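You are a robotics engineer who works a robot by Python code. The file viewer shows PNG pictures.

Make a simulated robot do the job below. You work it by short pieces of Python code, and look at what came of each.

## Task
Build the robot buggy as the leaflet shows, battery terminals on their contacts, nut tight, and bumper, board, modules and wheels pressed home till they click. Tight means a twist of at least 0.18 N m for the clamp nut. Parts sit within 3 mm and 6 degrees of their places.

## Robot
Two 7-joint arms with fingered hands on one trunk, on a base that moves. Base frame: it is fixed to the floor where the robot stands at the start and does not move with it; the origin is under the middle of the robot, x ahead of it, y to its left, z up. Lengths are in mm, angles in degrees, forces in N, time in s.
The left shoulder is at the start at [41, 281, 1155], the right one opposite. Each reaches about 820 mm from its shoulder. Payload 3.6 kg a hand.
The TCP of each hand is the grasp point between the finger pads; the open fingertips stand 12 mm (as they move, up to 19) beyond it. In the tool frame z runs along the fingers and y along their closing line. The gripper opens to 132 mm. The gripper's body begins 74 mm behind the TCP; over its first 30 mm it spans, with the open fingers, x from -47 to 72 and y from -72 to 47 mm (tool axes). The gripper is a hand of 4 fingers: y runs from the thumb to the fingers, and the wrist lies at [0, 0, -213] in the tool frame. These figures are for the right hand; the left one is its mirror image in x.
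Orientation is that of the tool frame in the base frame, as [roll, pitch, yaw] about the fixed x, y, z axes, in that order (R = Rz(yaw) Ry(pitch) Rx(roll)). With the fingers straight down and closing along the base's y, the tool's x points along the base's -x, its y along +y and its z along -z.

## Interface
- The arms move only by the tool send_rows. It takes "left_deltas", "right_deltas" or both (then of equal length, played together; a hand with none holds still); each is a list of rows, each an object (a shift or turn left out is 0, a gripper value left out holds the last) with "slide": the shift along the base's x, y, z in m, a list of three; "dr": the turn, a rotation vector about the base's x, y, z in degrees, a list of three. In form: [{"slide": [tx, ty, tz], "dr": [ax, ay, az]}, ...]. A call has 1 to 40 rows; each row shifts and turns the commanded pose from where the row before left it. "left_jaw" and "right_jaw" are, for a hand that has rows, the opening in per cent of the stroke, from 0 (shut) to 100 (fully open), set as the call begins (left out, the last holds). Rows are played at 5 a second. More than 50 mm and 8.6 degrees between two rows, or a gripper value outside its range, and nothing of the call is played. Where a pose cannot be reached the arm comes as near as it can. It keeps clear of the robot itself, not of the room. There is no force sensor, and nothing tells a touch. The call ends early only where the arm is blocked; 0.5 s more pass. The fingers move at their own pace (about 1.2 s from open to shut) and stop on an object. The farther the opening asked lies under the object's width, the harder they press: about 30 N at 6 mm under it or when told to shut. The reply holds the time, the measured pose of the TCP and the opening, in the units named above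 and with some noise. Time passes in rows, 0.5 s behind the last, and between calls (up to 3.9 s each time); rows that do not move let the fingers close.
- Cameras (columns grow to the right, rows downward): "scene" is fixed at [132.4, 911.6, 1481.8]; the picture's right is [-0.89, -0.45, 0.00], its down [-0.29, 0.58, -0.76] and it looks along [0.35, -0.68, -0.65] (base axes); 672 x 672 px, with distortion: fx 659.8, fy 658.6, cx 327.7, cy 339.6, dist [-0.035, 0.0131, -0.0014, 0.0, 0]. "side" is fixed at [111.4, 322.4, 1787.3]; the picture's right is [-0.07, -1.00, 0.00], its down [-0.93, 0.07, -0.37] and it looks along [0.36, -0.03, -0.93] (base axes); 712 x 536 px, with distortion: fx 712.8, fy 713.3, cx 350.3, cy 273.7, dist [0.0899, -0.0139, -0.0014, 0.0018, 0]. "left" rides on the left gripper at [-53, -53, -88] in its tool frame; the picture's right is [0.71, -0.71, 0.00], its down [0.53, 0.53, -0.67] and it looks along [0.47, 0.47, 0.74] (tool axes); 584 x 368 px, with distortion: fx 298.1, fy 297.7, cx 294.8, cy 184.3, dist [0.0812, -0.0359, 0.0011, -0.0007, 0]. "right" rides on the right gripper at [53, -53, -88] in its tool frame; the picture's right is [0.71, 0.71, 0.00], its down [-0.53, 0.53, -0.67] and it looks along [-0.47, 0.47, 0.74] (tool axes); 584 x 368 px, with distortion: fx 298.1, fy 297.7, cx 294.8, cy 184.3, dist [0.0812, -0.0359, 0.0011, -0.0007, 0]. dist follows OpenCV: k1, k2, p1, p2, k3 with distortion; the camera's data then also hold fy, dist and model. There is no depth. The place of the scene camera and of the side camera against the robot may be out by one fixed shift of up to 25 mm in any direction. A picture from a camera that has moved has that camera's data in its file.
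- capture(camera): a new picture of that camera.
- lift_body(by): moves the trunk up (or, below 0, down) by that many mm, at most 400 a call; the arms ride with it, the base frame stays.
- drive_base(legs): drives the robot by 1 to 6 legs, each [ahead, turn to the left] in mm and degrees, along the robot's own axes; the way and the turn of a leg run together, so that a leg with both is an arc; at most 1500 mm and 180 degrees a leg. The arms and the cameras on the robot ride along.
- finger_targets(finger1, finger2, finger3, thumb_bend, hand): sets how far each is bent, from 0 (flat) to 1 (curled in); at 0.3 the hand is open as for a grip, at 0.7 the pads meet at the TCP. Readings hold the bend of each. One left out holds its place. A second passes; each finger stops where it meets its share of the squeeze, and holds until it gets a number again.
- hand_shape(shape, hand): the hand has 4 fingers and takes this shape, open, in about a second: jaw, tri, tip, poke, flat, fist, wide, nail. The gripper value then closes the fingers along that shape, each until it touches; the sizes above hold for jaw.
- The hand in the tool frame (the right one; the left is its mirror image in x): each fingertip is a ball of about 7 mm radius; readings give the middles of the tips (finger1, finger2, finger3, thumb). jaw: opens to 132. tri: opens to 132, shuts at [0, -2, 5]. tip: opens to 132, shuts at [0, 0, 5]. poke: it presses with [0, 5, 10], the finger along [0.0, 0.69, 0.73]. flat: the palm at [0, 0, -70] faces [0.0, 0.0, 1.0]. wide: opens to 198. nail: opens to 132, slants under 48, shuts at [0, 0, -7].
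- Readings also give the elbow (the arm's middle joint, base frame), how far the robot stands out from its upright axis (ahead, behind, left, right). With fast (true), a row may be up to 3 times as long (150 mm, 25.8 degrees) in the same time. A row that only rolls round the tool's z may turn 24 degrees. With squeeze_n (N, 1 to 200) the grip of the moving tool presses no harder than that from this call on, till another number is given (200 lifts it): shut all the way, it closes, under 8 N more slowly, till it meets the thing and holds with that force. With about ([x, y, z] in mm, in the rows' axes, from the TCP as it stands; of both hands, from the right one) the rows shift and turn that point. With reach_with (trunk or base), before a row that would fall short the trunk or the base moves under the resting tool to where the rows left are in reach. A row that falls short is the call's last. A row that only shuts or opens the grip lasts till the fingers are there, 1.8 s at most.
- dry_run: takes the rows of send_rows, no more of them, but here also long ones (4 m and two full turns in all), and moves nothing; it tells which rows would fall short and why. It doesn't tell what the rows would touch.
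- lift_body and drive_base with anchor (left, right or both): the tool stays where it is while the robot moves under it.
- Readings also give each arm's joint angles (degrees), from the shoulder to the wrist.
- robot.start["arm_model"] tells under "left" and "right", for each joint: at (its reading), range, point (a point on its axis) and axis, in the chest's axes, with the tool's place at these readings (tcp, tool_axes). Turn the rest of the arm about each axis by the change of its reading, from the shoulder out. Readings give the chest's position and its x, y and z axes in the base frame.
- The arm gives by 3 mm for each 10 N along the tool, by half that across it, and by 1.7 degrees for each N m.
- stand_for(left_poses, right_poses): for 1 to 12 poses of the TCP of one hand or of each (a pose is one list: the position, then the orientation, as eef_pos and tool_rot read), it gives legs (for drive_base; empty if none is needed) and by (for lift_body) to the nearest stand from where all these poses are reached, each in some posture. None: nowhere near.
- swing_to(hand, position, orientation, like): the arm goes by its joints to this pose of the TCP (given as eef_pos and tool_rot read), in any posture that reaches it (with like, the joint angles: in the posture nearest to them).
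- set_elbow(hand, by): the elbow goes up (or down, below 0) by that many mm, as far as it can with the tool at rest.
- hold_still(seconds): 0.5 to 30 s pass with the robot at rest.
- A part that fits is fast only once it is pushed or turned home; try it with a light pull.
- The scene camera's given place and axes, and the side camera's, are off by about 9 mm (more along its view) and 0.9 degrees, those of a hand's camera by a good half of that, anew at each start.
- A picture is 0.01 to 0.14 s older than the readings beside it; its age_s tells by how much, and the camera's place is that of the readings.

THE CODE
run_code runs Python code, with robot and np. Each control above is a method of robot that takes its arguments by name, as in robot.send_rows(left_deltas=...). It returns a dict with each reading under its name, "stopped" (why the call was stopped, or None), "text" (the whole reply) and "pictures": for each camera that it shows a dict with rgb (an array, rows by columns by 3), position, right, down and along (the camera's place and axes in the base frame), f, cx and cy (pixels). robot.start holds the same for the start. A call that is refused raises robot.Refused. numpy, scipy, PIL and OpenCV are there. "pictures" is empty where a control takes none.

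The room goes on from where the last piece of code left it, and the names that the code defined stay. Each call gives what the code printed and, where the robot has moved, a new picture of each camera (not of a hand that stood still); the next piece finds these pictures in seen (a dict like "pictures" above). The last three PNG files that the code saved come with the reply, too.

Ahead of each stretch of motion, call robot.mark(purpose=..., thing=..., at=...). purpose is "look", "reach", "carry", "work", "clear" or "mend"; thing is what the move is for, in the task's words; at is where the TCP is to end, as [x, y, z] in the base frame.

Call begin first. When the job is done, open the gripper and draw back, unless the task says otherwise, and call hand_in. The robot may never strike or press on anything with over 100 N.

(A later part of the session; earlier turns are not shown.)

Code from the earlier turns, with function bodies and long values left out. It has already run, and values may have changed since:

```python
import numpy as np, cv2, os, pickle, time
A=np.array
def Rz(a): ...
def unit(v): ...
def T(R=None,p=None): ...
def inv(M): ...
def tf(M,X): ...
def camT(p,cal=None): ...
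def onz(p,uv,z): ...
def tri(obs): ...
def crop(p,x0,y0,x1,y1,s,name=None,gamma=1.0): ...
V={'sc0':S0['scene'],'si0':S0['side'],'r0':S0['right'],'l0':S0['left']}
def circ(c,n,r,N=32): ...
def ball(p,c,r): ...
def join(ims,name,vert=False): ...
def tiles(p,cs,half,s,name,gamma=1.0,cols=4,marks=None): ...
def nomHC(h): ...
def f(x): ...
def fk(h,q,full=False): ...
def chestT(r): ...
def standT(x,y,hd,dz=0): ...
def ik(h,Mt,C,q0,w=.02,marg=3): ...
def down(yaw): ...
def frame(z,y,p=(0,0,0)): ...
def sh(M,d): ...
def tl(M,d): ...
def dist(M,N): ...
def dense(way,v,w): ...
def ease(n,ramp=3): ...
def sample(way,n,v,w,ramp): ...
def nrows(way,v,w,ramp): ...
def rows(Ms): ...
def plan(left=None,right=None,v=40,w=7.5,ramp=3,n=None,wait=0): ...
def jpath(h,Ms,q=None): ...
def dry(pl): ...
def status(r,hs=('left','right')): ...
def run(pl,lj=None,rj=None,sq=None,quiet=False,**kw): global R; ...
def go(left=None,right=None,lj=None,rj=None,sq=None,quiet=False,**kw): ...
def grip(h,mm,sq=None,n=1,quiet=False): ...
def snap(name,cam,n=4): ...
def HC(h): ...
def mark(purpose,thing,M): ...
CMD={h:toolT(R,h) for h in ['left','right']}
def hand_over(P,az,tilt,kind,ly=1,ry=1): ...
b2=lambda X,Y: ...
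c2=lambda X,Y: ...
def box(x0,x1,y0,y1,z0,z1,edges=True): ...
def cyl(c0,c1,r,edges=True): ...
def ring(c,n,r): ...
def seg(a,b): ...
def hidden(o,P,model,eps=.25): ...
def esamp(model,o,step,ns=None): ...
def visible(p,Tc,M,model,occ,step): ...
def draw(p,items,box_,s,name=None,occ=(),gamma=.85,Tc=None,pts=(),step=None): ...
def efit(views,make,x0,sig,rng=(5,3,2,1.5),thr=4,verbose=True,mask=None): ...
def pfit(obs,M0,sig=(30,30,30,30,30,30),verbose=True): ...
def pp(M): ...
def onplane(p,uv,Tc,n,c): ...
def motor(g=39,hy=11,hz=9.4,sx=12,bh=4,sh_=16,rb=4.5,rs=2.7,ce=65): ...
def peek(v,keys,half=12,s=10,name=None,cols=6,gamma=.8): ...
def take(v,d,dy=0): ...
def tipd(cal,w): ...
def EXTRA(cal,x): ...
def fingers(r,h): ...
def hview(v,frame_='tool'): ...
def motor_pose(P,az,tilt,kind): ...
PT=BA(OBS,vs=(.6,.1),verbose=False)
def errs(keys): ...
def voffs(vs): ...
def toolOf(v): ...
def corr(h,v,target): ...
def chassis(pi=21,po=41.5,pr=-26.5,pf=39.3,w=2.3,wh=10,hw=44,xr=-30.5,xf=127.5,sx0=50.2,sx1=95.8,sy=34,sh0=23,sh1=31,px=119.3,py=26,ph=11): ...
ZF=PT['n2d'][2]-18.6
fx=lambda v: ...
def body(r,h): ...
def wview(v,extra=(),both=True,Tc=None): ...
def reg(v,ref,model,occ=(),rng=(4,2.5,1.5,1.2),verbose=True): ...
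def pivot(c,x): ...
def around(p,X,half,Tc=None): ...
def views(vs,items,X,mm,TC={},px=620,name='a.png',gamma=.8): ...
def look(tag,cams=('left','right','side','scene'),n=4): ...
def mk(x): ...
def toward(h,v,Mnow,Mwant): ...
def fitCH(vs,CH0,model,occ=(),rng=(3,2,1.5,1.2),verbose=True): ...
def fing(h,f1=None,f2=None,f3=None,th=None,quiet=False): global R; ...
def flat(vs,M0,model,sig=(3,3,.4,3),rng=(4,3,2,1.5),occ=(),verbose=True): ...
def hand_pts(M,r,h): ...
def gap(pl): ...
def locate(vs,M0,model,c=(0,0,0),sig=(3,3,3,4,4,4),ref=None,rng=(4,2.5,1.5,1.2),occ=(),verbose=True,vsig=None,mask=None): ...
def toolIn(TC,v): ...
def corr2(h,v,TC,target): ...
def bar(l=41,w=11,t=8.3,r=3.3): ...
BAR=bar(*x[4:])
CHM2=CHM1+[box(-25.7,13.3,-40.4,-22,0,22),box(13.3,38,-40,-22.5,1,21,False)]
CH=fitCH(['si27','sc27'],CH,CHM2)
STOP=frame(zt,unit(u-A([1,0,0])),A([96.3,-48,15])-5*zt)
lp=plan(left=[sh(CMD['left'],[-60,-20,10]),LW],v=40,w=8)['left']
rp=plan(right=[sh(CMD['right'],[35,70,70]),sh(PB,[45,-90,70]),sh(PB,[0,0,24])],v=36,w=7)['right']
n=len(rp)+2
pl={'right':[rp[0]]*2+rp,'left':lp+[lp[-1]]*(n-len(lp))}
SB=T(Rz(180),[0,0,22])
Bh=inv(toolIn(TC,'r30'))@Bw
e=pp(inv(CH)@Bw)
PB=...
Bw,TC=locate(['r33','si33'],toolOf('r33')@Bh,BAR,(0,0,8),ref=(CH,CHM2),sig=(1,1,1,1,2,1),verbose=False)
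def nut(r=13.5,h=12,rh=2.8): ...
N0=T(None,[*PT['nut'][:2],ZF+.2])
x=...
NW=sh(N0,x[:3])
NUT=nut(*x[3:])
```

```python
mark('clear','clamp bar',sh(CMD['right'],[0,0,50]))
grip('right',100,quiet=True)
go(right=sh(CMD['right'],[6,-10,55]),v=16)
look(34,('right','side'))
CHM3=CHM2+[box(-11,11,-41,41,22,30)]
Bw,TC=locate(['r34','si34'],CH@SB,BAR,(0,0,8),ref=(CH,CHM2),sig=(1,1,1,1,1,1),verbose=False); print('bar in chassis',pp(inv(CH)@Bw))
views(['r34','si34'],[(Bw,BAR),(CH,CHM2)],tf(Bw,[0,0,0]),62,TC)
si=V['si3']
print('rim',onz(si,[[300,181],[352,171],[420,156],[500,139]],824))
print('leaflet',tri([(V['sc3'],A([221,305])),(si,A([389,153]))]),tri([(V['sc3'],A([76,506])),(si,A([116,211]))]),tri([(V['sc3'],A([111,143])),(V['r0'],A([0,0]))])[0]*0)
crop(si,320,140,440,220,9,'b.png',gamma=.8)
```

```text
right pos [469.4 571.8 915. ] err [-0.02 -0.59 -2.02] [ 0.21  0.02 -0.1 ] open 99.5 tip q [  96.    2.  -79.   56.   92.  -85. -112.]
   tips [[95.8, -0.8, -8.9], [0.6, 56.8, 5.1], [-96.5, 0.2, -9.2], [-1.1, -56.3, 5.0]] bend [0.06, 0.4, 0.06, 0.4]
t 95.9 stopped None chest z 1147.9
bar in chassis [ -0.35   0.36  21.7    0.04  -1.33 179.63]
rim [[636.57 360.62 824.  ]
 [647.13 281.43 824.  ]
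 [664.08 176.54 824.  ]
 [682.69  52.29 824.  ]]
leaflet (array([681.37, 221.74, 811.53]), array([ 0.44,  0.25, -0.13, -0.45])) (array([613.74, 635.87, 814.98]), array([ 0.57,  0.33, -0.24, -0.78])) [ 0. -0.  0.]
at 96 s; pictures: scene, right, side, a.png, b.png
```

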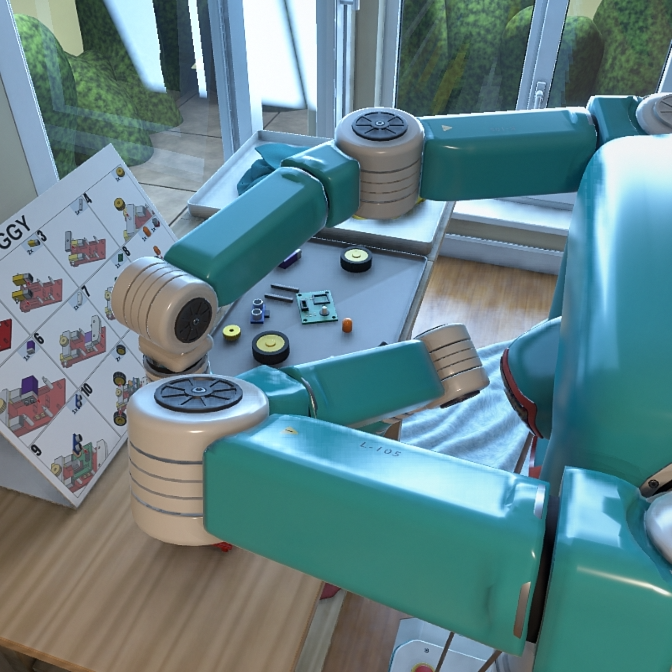

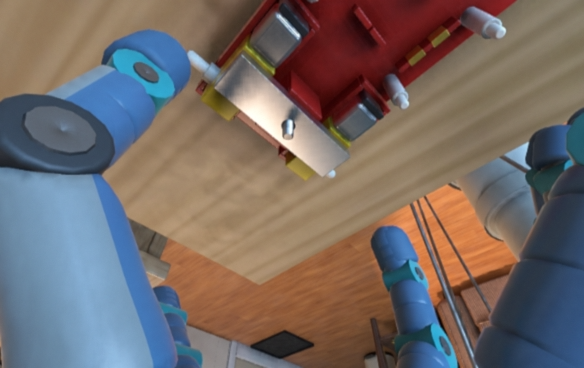

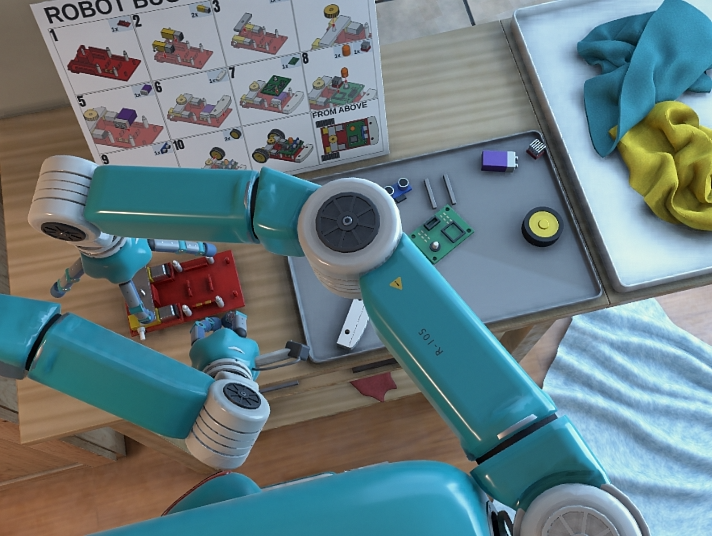

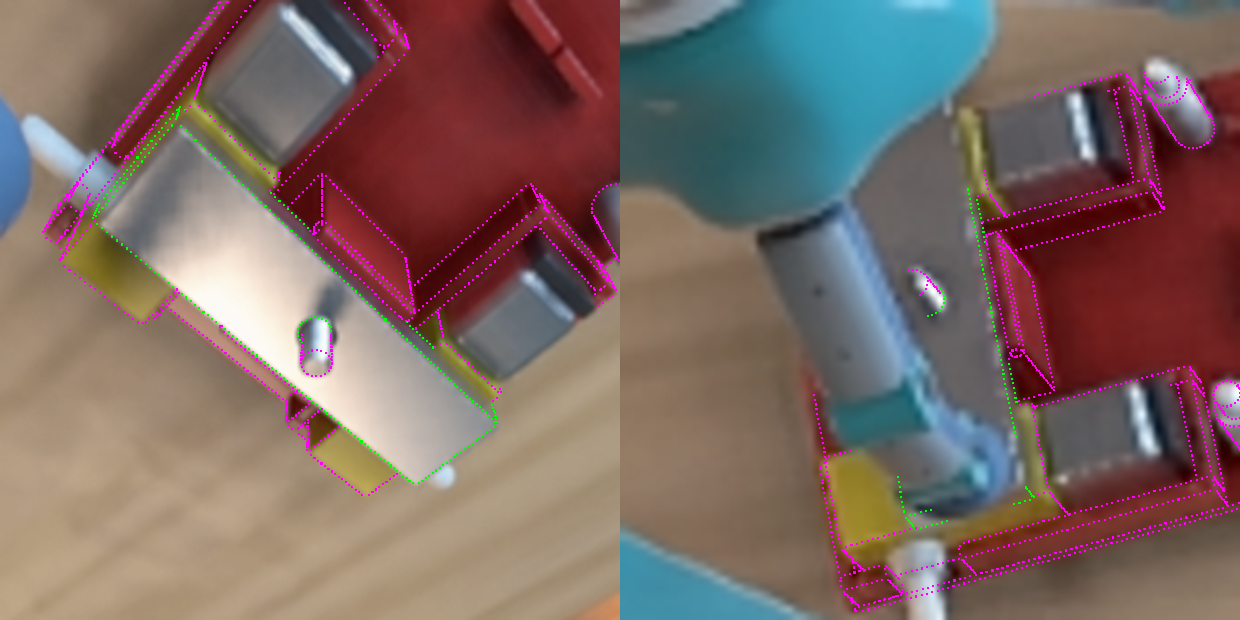

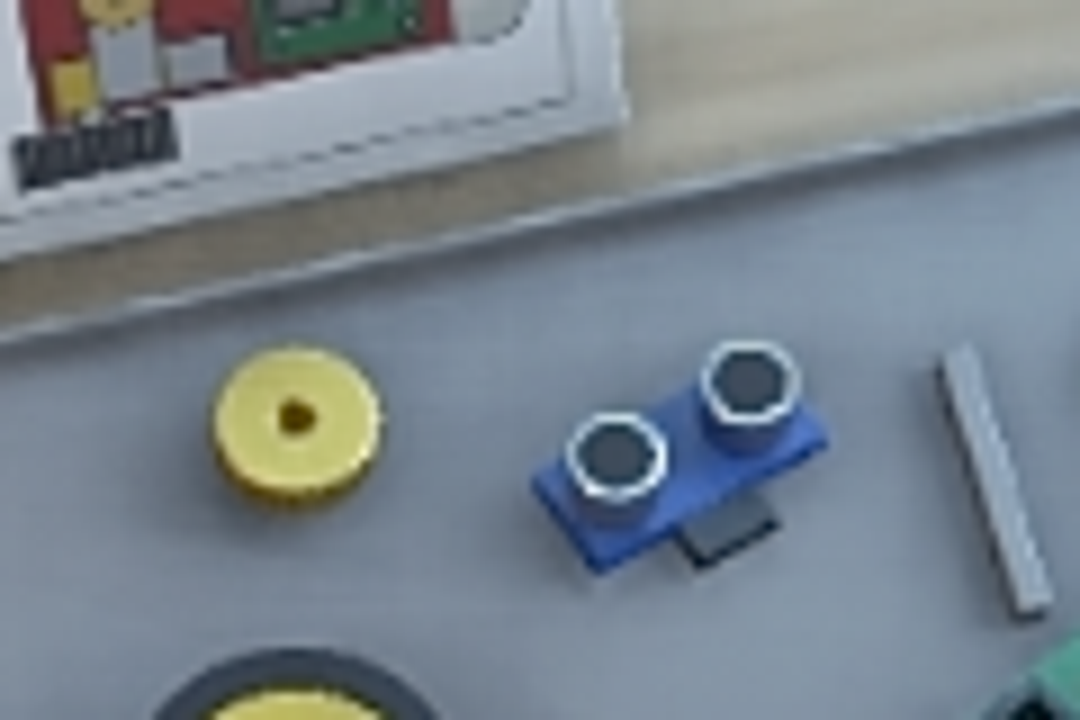

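```python
e1=unit([613.74-681.37,635.87-221.74,0]); top=onplane(V['sc3'],(111,143),camT(V['sc3']),e1,A([681.37,221.74,811.5])@e1); print('leaflet top',top)
GN=T(down(54),NW[:3,3]+[-1,0,14.7])
mark('reach','nut',GN)
R=robot.hand_shape(shape='jaw',hand='right')
pl=plan(right=[T(down(80),[560,430,930]),sh(GN,[-6,3,40])],v=38); gap(pl)
run(pl,rj=34,sq=12)
look(35,('right','side'))
Nx=flat(['r35'],NW,NUT,sig=(2,2,.7,.01)); print(pp(Nx))
draw(V['r35'],[(Nx,NUT)],(100,0,480,300),3,'a.png',occ=wview('r35')[2])
```

```text
leaflet top [ 824.53  245.12 1075.13]
hand gap [ 41.  36.  27.  22.  32.  47.  61.  80. 103. 129. 155. 172. 179.]
lowest L [864. 864. 864. 864. 864. 864. 864. 864. 864. 864. 864. 864. 864.]
lowest R [895. 895. 897. 900. 903. 906. 904. 896. 883. 869. 857. 850. 847.]
right pos [614.3 285.5 867. ] err [ 0.42  0.07 -1.02] [-0.02  0.14 -0.2 ] open 35.1 jaw q [ 81.  41. -82.  69.  92. -78. -91.]
   tips [[23.1, 0.7, 5.0], [0.6, 23.1, 5.0], [-24.3, -0.6, 5.5], [0.1, -23.9, 5.5]] bend [0.6, 0.6, 0.6, 0.59]
t 99.8 stopped None chest z 1147.0
fit [-0.13  0.38  0.61 -0.  ] | n [(131, 156)] med px [0.31]
[620.75 282.81 813.94   0.     0.    -0.  ]
at 100 s; pictures: scene, right, side, a.png
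```

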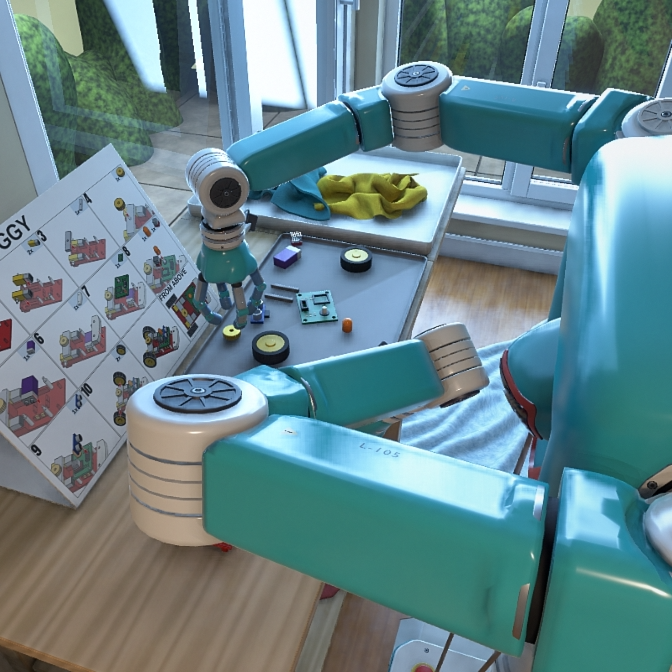

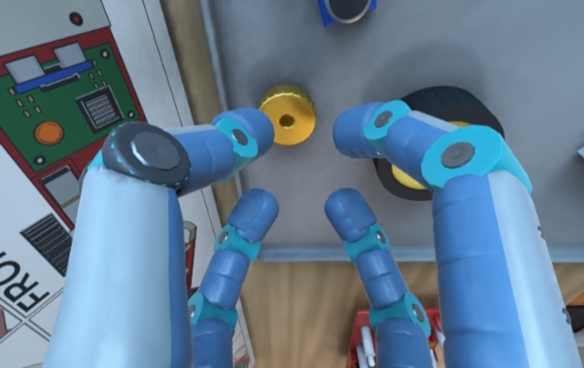

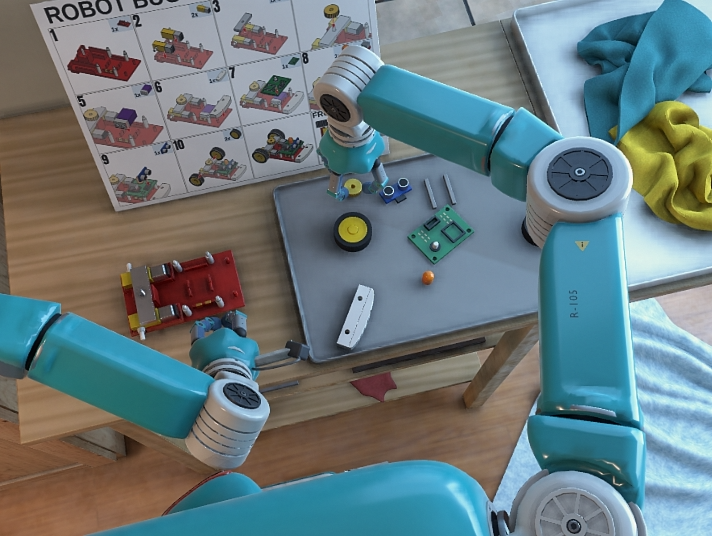

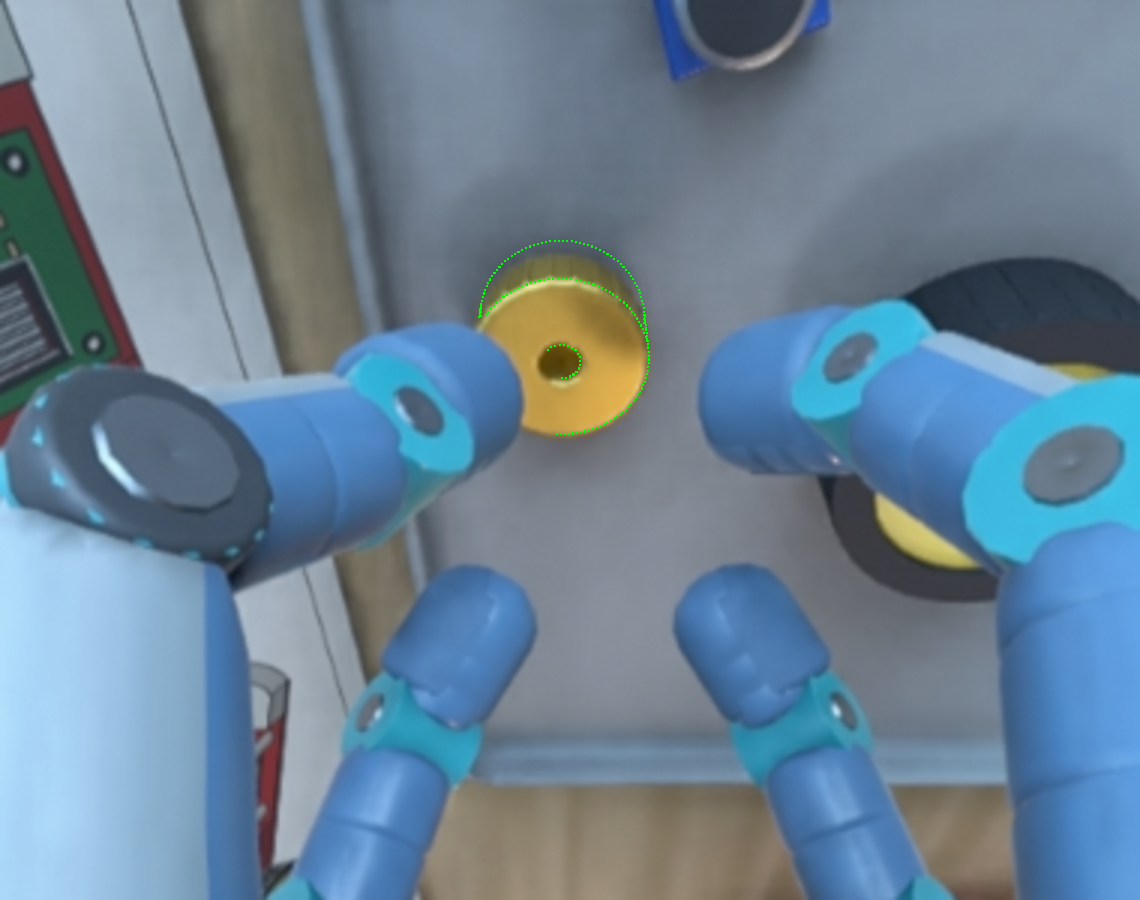

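```python
GN=corr('right','r35',T(down(54),Nx[:3,3]+[-1.2,0,14]))
go(right=[sh(GN,[-1,0,18]),GN],v=10,quiet=True)
look(36,('right',))
grip('right',0,sq=14)
look(37,('right',))
mark('carry','nut',tf(CH,[0,0,60]))
go(right=sh(GN,[-6,4,25]),v=10)
look(38,('right',))
join([crop(V[v],200,100,400,260,3) for v in ['r36','r37','r38']],'a.png')
crop(V['r35'],0,0,160,300,4.5,'b.png',gamma=.8)
```

```text
right pos [619.6 284.3 829.2] err [ 0.37  0.91 -0.47] [ 0.24 -0.21  0.11] open 22.0 jaw q [ 77.  38. -82.  66.  90. -74. -94.]
   tips [[16.0, -0.2, 4.6], [-0.1, 17.1, 4.6], [-18.3, 0.1, 5.0], [0.0, -16.3, 5.2]] bend [0.65, 0.64, 0.64, 0.64]
t 102.5 stopped None chest z 1146.9
right pos [612.9 287.2 853.7] err [-0.33 -0.19 -0.97] [ 0.24 -0.21  0.11] open 21.8 jaw q [ 79.  40. -82.  69.  90. -76. -91.]
   tips [[16.0, -0.2, 4.6], [0.2, 17.2, 4.0], [-17.1, -0.3, 3.5], [0.0, -16.3, 5.2]] bend [0.65, 0.64, 0.64, 0.64]
t 103.7 stopped None chest z 1147.0
at 104 s; pictures: scene, right, side, a.png, b.png
```

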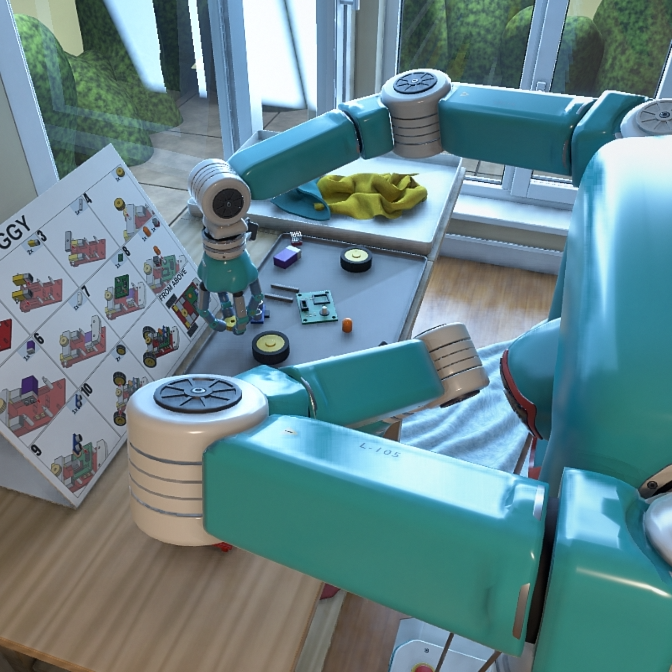

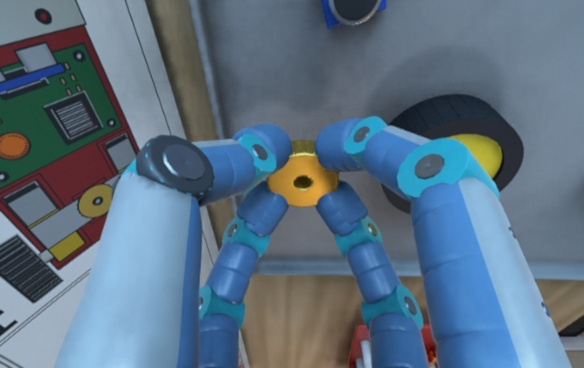

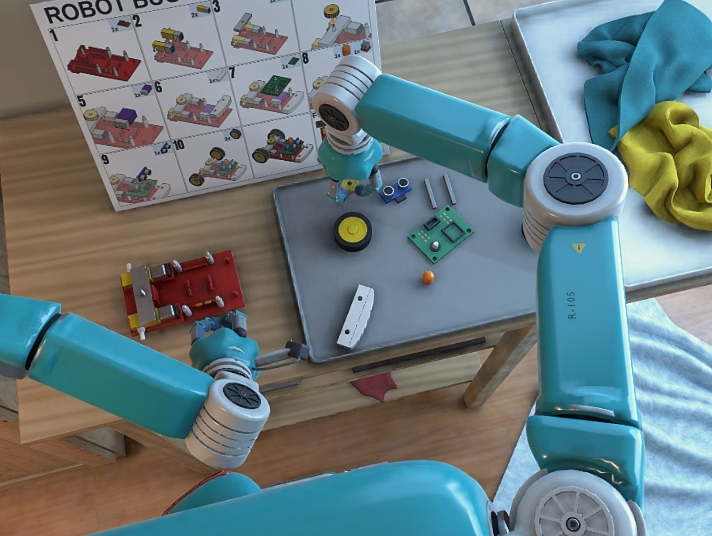

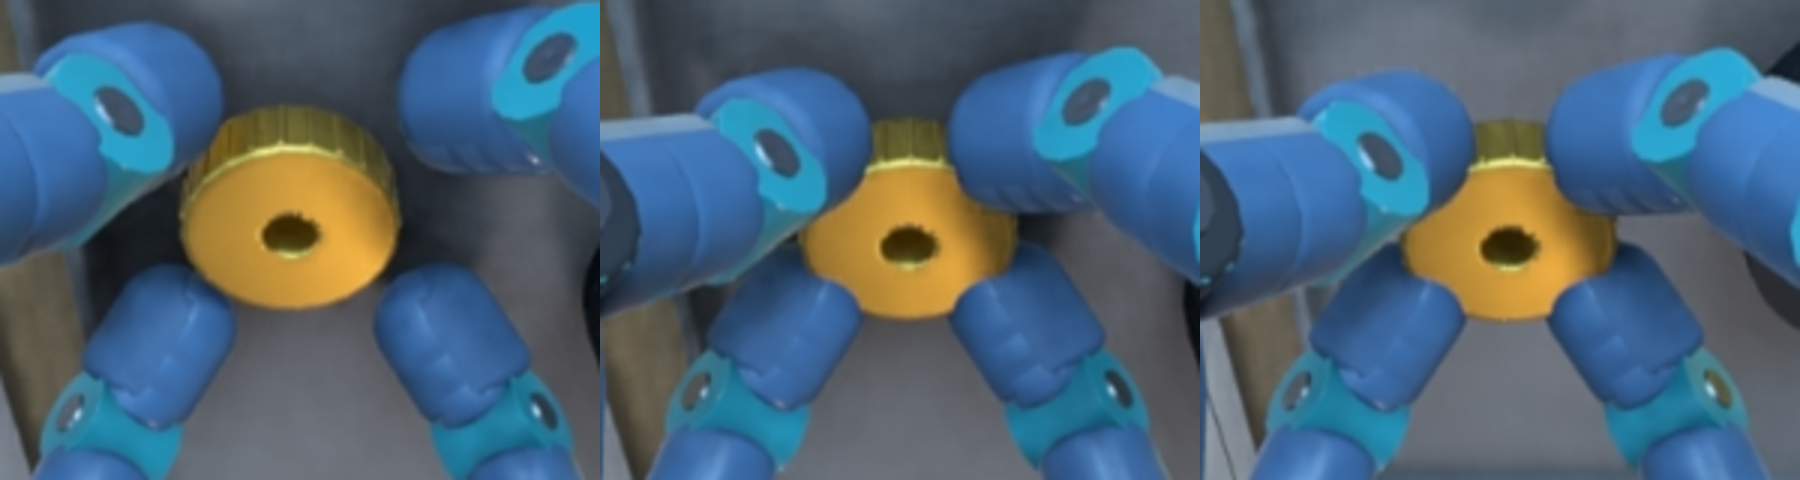

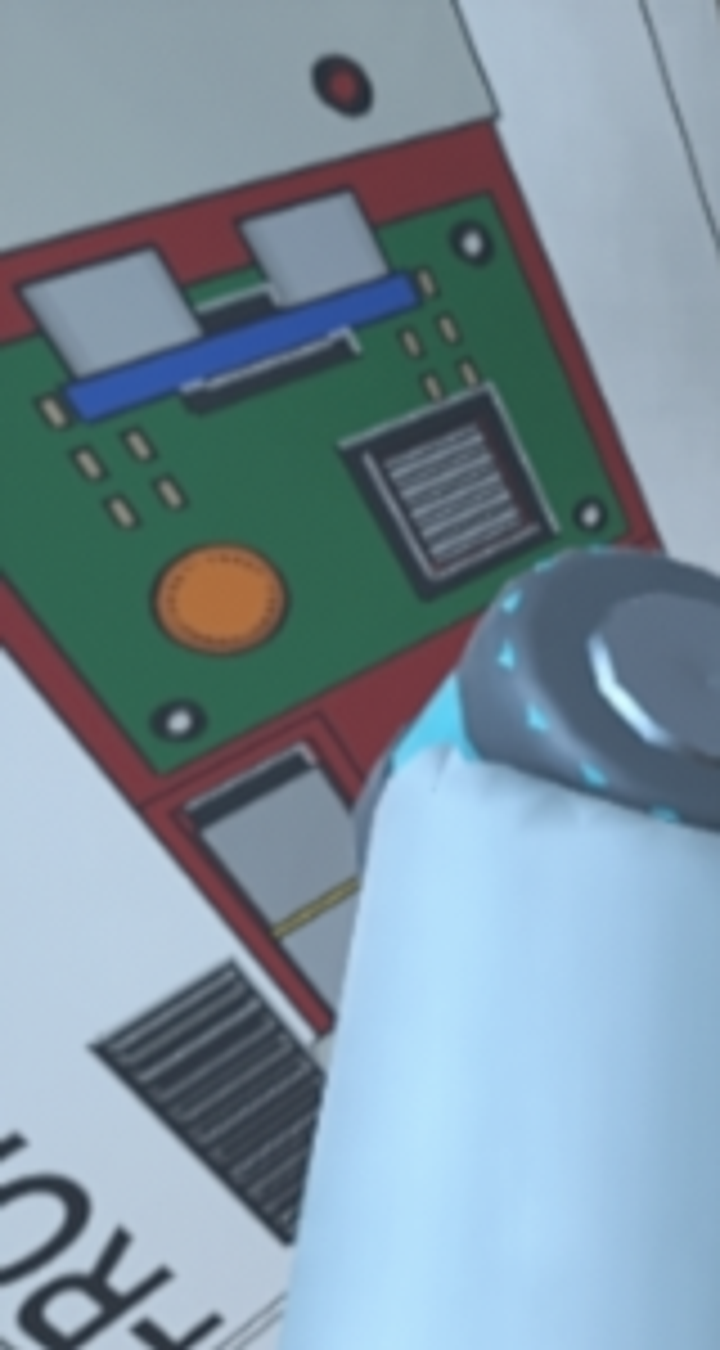

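```python
def nut(r=13.3,h=12.5,z0=3,rh=3): return [cyl([0,0,z0],[0,0,h],r),ring([0,0,h],[0,0,1],rh)]
T36=toolOf('r36')
x=efit([wview('r36'),wview('r35'),wview('l15'),wview('r25')],lambda x:[(sh(Nx,x[:3]+o),nut(x[3],12.5,x[4],x[5])) for o in (x[6:9],-x[6:9],x[9:12],x[12:15])],np.r_[0,0,0,13.3,3,3,np.zeros(9)],np.r_[1,1,.5,1,2,.5,np.ones(9)*.25],rng=(4,3,2,1.5))
NUT=nut(x[3],12.5,x[4],x[5]); N36=inv(T36)@sh(Nx,x[:3]+x[6:9]); print(pp(N36))
def mk(x): return (sh(N36,x[:3])@pivot([0,0,9],[0,0,0,x[3],x[4],0]),NUT)
x=efit([hview('r38')],mk,[-1.2,1.8,0,0,0],[2,2,.15,1,1],rng=(4,3,2,1.5)); Nh=mk(x)[0]; print('nut in tool',pp(Nh), tf(Nh,[0,0,12.5]))
draw(V['r38'],[(Nh,NUT)],(240,120,360,230),7,'b.png',Tc=HC('right'),occ=hview('r38')[2])
CH=fitCH(['si35'],CH,CHM3); print(pp(CH))
PN=T(down(150),tf(CH,[0,0,40+14+6]))
LS=CH@sh(STOP,[0,-5,0])
pl=plan(right=[T(down(95),[560,400,920]),T(down(140),[490,550,920]),PN],left=LS,v=34,w=8); gap(pl); print(jpath('right',pl['right'])[-1].round(0),jpath('left',pl['left'])[-1].round(0))
```

```text
fit [-0.41  0.28 -0.25 13.51  4.21  3.2  -0.49 -0.35  0.39  0.31  0.01  0.19  0.27 -0.7  -0.71] | n [(189, 197), (141, 146), (80, 80), (82, 84)] med px [0.3, 0.24, 0.22, 0.23]
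[  -1.4    -1.73   15.37  179.85   -0.29 -125.57]
fit [ 0.21  3.2  -0.04 -0.08 -0.04] | n [(51, 53)] med px [0.31]
nut in tool [  -1.18    1.45   15.33  179.78   -0.24 -125.57] [-1.26  1.44  2.83]
fit [-0.64 -0.52 -0.08] | n [(903, 957)] med px [0.31]
[463.87 582.46 825.49   0.     0.   -78.48]
hand gap [201. 196. 182. 161. 139. 120. 105.  89.  73.  62.  59.  53.  51.  40.  34.  33.]
lowest L [864. 863. 861. 858. 855. 852. 849. 846. 843. 839. 836. 833. 830. 827. 825. 825.]
lowest R [834. 837. 845. 856. 869. 882. 894. 900. 900. 900. 900. 900. 898. 882. 870. 865.]
[  93.   -1.  -80.   52.   91.  -82. -161.    0.] [  84.   14. -100.  111. -146.   95.   -8.    0.]
at 104 s; pictures: b.png
```

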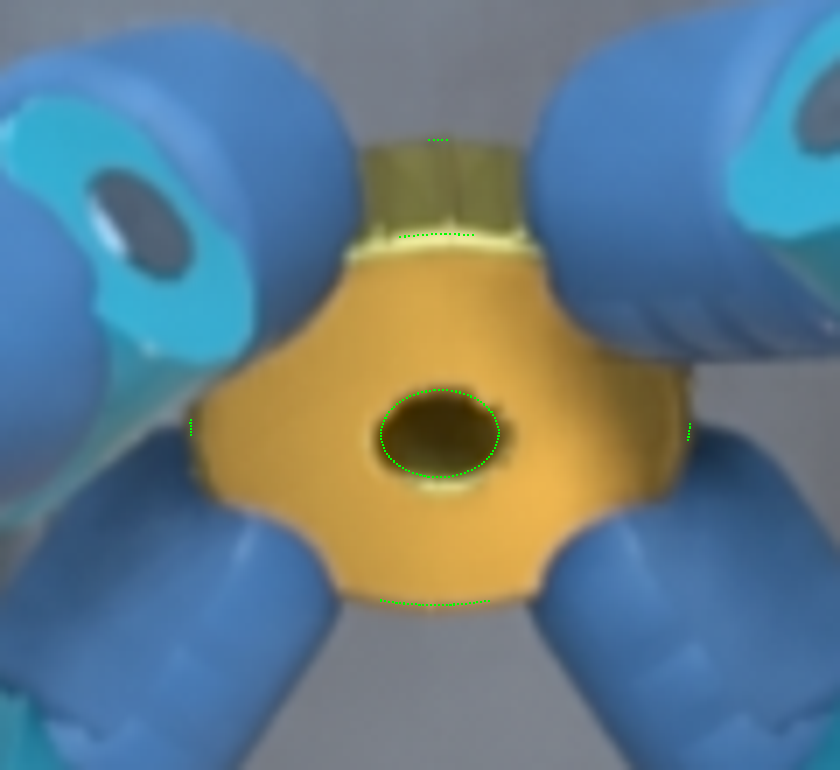

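```python
mark('carry','nut to the stud',PN)
run(pl)
look(39,('right','left','side'))
Nw,TC=locate(['r39','si39'],toolOf('r39')@Nh,NUT,(0,0,9),ref=(CH,CHM3),sig=(.7,.7,.3,.3,.3,.01),rng=(2,1.5))
print('nut in chassis',pp(inv(CH)@Nw),' in tool',pp(inv(toolIn(TC,'r39'))@Nw))
TC['l39']=reg('l39',CH,CHM3); print('left tips in chassis',tf(inv(CH)@toolIn(TC,'l39'),R['left_fingertips']))
views(['r39','si39'],[(Nw,NUT),(CH,CHM3)],tf(Nw,[0,0,-8]),50,TC)
```

```text
left pos [428.8 477.7 845.7] err [1.09 0.89 1.68] [-0.24  0.08 -0.12] open 4.4 jaw q [  90.   13. -104.  111. -142.   90.   -3.]
   tips [[-9.0, -0.3, 4.8], [-0.1, 9.5, 5.3], [7.9, -0.9, 5.8], [0.0, -8.3, 4.4]] bend [0.69, 0.68, 0.69, 0.69]
right pos [465.8 582.8 883. ] err [ 1.93  0.34 -2.49] [-0.02  0.36  0.  ] open 21.8 jaw q [  92.   -1.  -79.   52.   89.  -82. -162.]
   tips [[16.0, -0.2, 4.6], [0.2, 17.2, 4.0], [-17.1, -0.3, 3.5], [0.0, -16.3, 5.2]] bend [0.65, 0.64, 0.64, 0.64]
t 107.1 stopped None chest z 1149.9
fit [ 0.92  0.14  0.21 -0.26 -0.1   0.01] | n [(1087, 1245)] med px [0.37]
fit [ 0.18 -0.07  0.1   0.    0.    0.  ] | n [(357, 391)] med px [0.39]
fit [ 0.09  0.35  0.8  -0.14  0.01  0.   -0.01 -0.    0.01  0.01  0.    0.  ] | n [(60, 60), (6, 6), (6, 6), (6, 6)] med px [0.14, 0.16, 0.16, 0.16]
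nut in chassis [  0.83  -1.32  41.83  -0.17   0.23 173.97]  in tool [  -0.73    1.04   14.31  179.56   -0.52 -125.57]
fit [-1.38 -2.15  2.34 -0.   -0.12  0.05] | n [(557, 824)] med px [0.36]
left tips in chassis [[101.66 -45.28  18.38]
 [ 88.44 -44.43  18.44]
 [ 90.13 -53.31   8.92]
 [100.94 -54.08  10.18]]
at 107 s; pictures: scene, right, left, side, a.png
```

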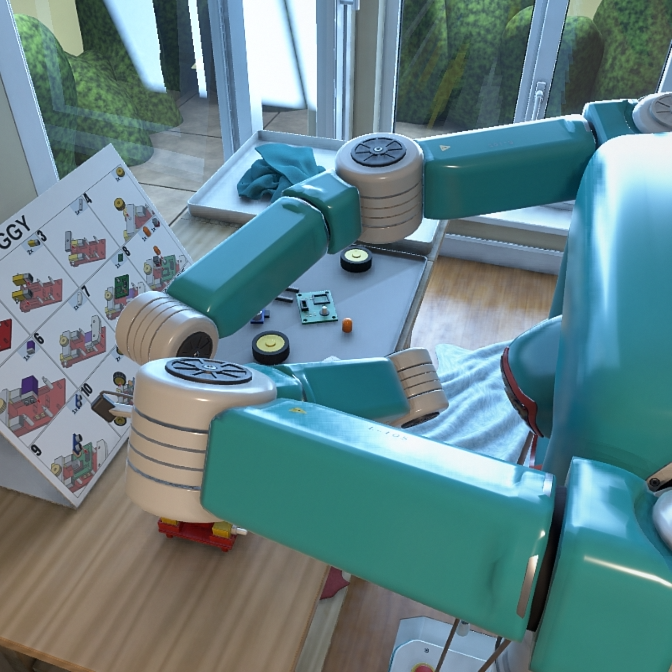

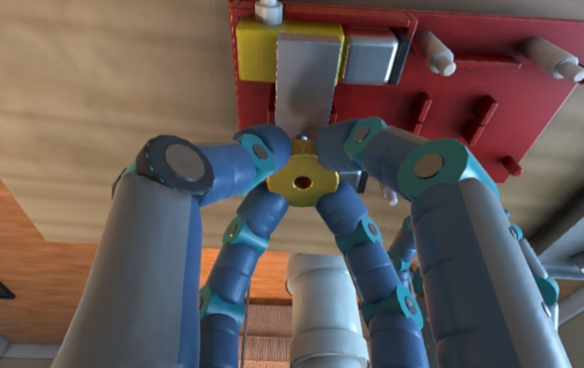

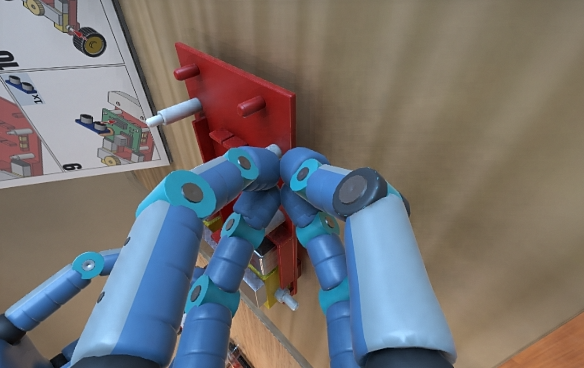

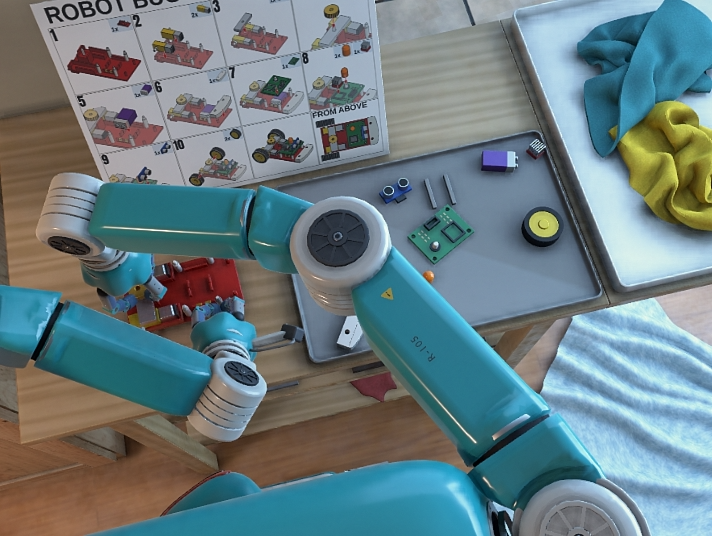

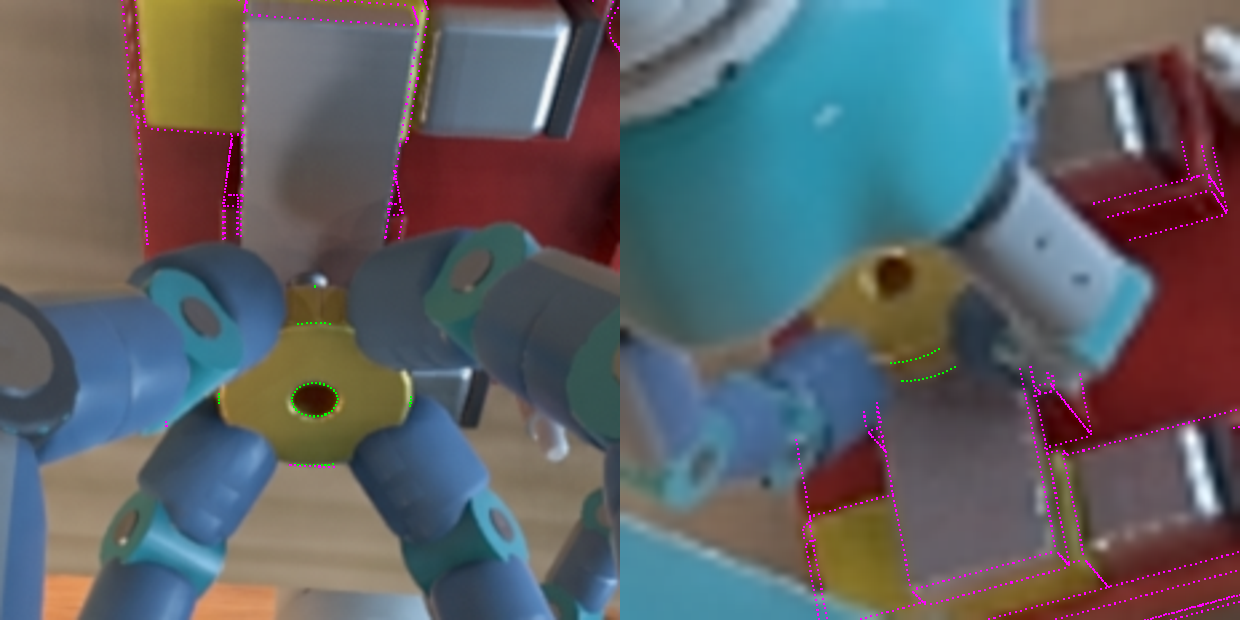

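```python
def hole(vs,TC,X0,r,n=(0,0,1),rng=(3,2,1.5)):
    ws=[(V[v],TC[v],[]) for v in vs for k in range(1 if V[v]['cam'] in('left','right') else 4)]
    x=efit(ws,lambda x:(T(None,X0+x[:3]),[ring([0,0,0],n,x[3])]),[0,0,0,r],[3,3,3,.3],rng=rng); return X0+x[:3]
Xh=hole(['r39','si39'],TC,tf(Nw,[0,0,12.5]),3.1); print('hole top in chassis',tf(inv(CH),Xh),'in tool',tf(inv(toolIn(TC,'r39')),Xh))
ims=[draw(V[v],[(T(None,Xh),[ring([0,0,0],[0,0,1],3.1),ring([0,0,0],[0,0,1],13.3)])],around(V[v],Xh,h,TC[v]),300/h,Tc=TC[v],pts=[tf(CH,[0,0,30]),tf(CH,[0,0,40])]) for v,h in(('r39',55),('si39',18))]; join(ims,'a.png')
```

```text
fit [0.37 0.13 0.45 3.08] | n [(33, 33), (9, 9), (9, 9), (9, 9), (9, 9)] med px [0.16, 0.21, 0.21, 0.21, 0.21]
hole top in chassis [ 0.72 -0.96 54.78] in tool [-0.62  0.7   1.36]
at 107 s; pictures: a.png
```

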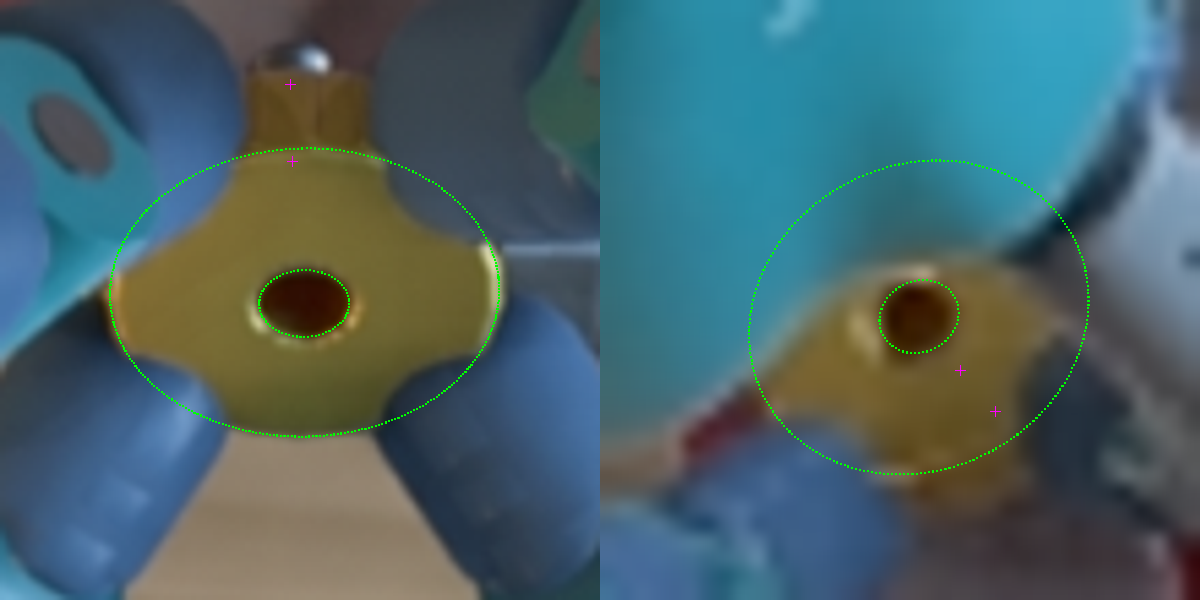

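```python
e=tf(inv(CH),Xh); NH=tf(inv(toolIn(TC,'r39')),Xh)
c0=sh(CMD['right'],CH[:3,:3]@[-e[0],-e[1],0])
mark('work','nut',sh(c0,[0,0,-5]))
go(right=[sh(c0,[0,0,-1]),sh(c0,[0,0,-5.2])],v=1.6,wait=1)
def nutstate(tag,guess=None,show_=True):
    look(tag,('right','side')); v='r%s'%tag; s='si%s'%tag
    TC={v:reg(v,CH,CHM3,[(toolOf(v)@Nh,NUT)],verbose=False),s:reg(s,CH,CHM3,verbose=False)}
    Tt=toolIn(TC,v); X0=tf(Tt,NH) if guess is None else tf(CH,guess)
    x=efit([(V[v],TC[v],[])],lambda x:(T(None,X0+CH[:3,:3]@x[:3]),[ring([0,0,0],[0,0,1],3.1)]),[0,0,0],[.3,.3,3],rng=(4,3,2),verbose=False); Xh=X0+CH[:3,:3]@x[:3]
    print('tool in chassis',tf(inv(CH),Tt[:3,3]),'hole top',tf(inv(CH),Xh),'in tool',tf(inv(Tt),Xh))
    if show_: join([draw(V[k],[(T(None,Xh),[ring([0,0,0],[0,0,1],3.1),ring([0,0,0],[0,0,1],13.3)]),(CH,CHM3,0)],around(V[k],Xh,h,TC[k]),330/h,Tc=TC[k],occ=wview(k,Tc=TC[k])[2][:1]) for k,h in((v,110),(s,40))],'a.png')
    return TC,Xh
TC,Xh=nutstate(40)
```

```text
right pos [465.1 583.7 878.3] err [ 0.44  0.34 -1.99] [-0.02  0.36 -0.1 ] open 21.8 jaw q [  91.   -2.  -79.   50.   89.  -82. -162.]
   tips [[16.0, -0.2, 4.6], [0.2, 17.2, 4.0], [-17.1, -0.3, 3.5], [0.0, -16.3, 5.2]] bend [0.65, 0.64, 0.64, 0.64]
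t 108.6 stopped None chest z 1149.9
tool in chassis [-0.54  0.97 51.6 ] hole top [-0.43  0.05 50.26] in tool [-0.6   0.7   1.34]
at 109 s; pictures: scene, right, side, a.png
```

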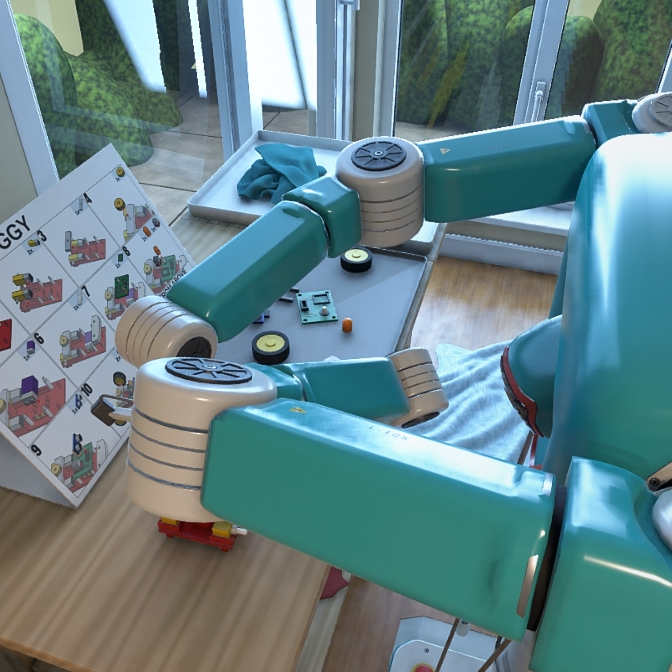

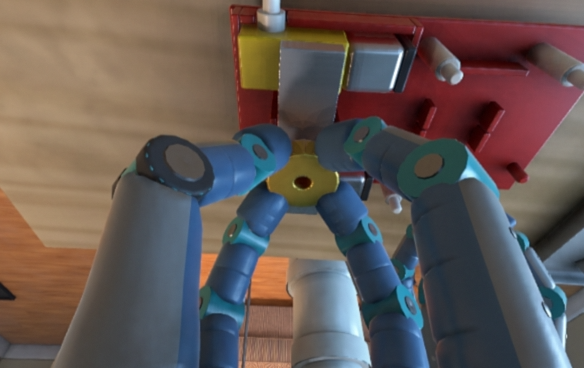

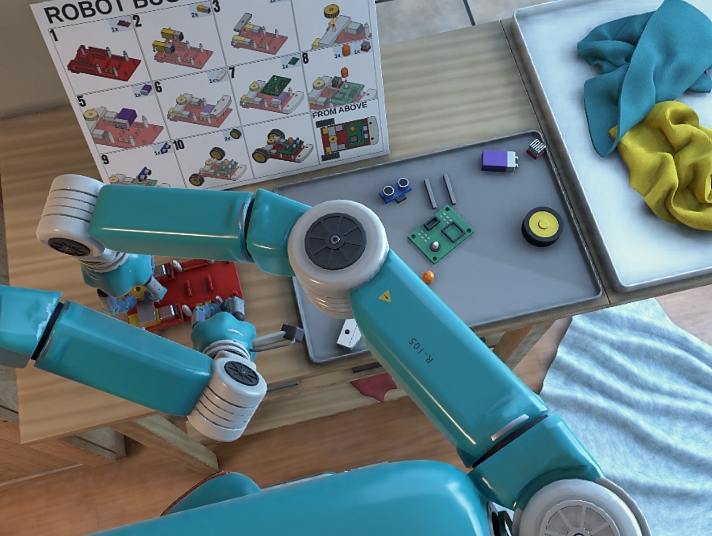

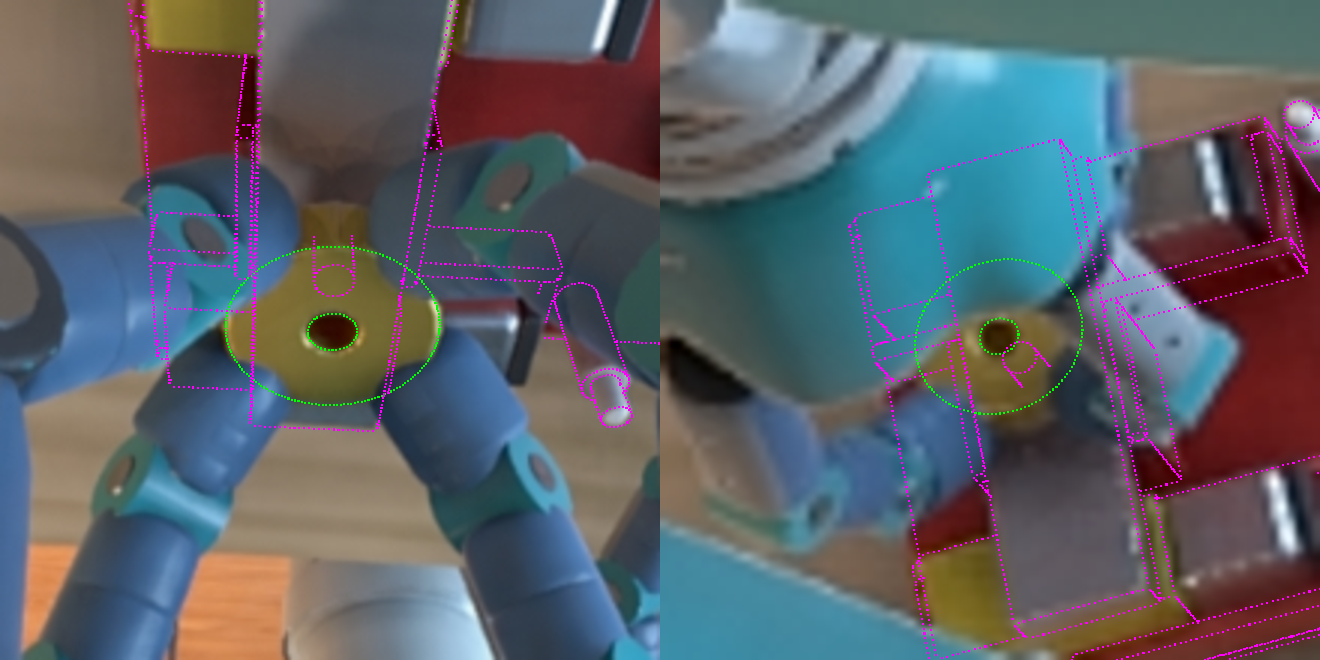

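```python
go(right=sh(CMD['right'],[0,0,-2.6]),v=1.5,wait=1)
TC,Xh=nutstate(41,show_=False)
```

```text
right pos [463.7 584.3 877.6] err [-0.96  0.94 -0.09] [-0.02  0.36 -0.1 ] open 21.8 jaw q [  91.   -2.  -80.   50.   89.  -82. -162.]
   tips [[16.0, -0.2, 4.6], [0.2, 17.2, 4.0], [-17.1, -0.3, 3.5], [0.0, -16.3, 5.2]] bend [0.65, 0.64, 0.64, 0.64]
t 109.3 stopped None chest z 1149.9
tool in chassis [-0.64  0.88 49.56] hole top [-0.52 -0.03 48.23] in tool [-0.6   0.7   1.34]
at 109 s; pictures: scene, side
```

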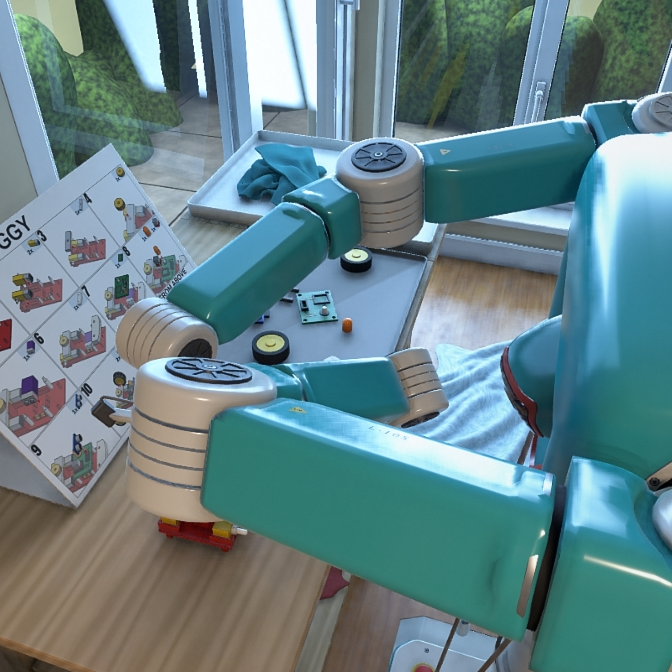

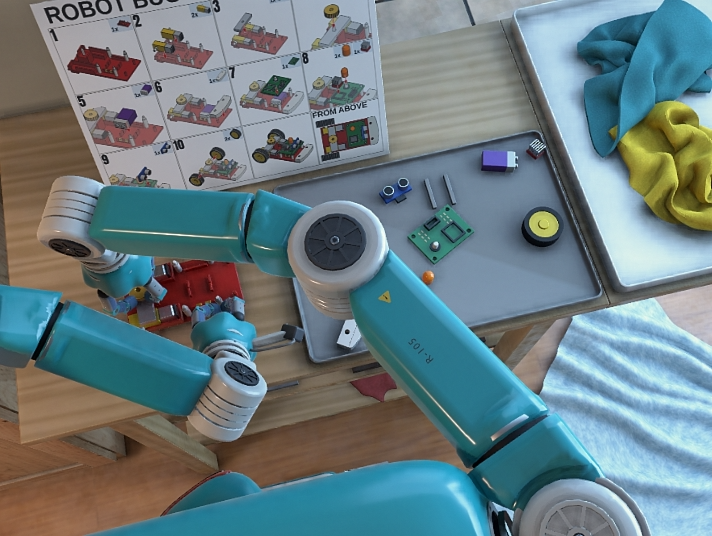

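```python
go(right=sh(CMD['right'],[0,0,-2.0]),v=1.5,wait=1)
TC,Xh=nutstate(42,show_=False)
```

```text
right pos [464.8 584.7 874.1] err [ 0.14  1.34 -1.59] [-0.02  0.36 -0.1 ] open 21.8 jaw q [  91.   -2.  -80.   50.   89.  -82. -162.]
   tips [[16.0, -0.2, 4.6], [0.2, 17.2, 4.0], [-17.1, -0.3, 3.5], [0.0, -16.3, 5.2]] bend [0.65, 0.64, 0.64, 0.64]
t 110.1 stopped None chest z 1149.9
tool in chassis [-0.18  1.27 46.92] hole top [-0.1   0.39 45.52] in tool [-0.6   0.64  1.4 ]
at 110 s; pictures: scene, side
```

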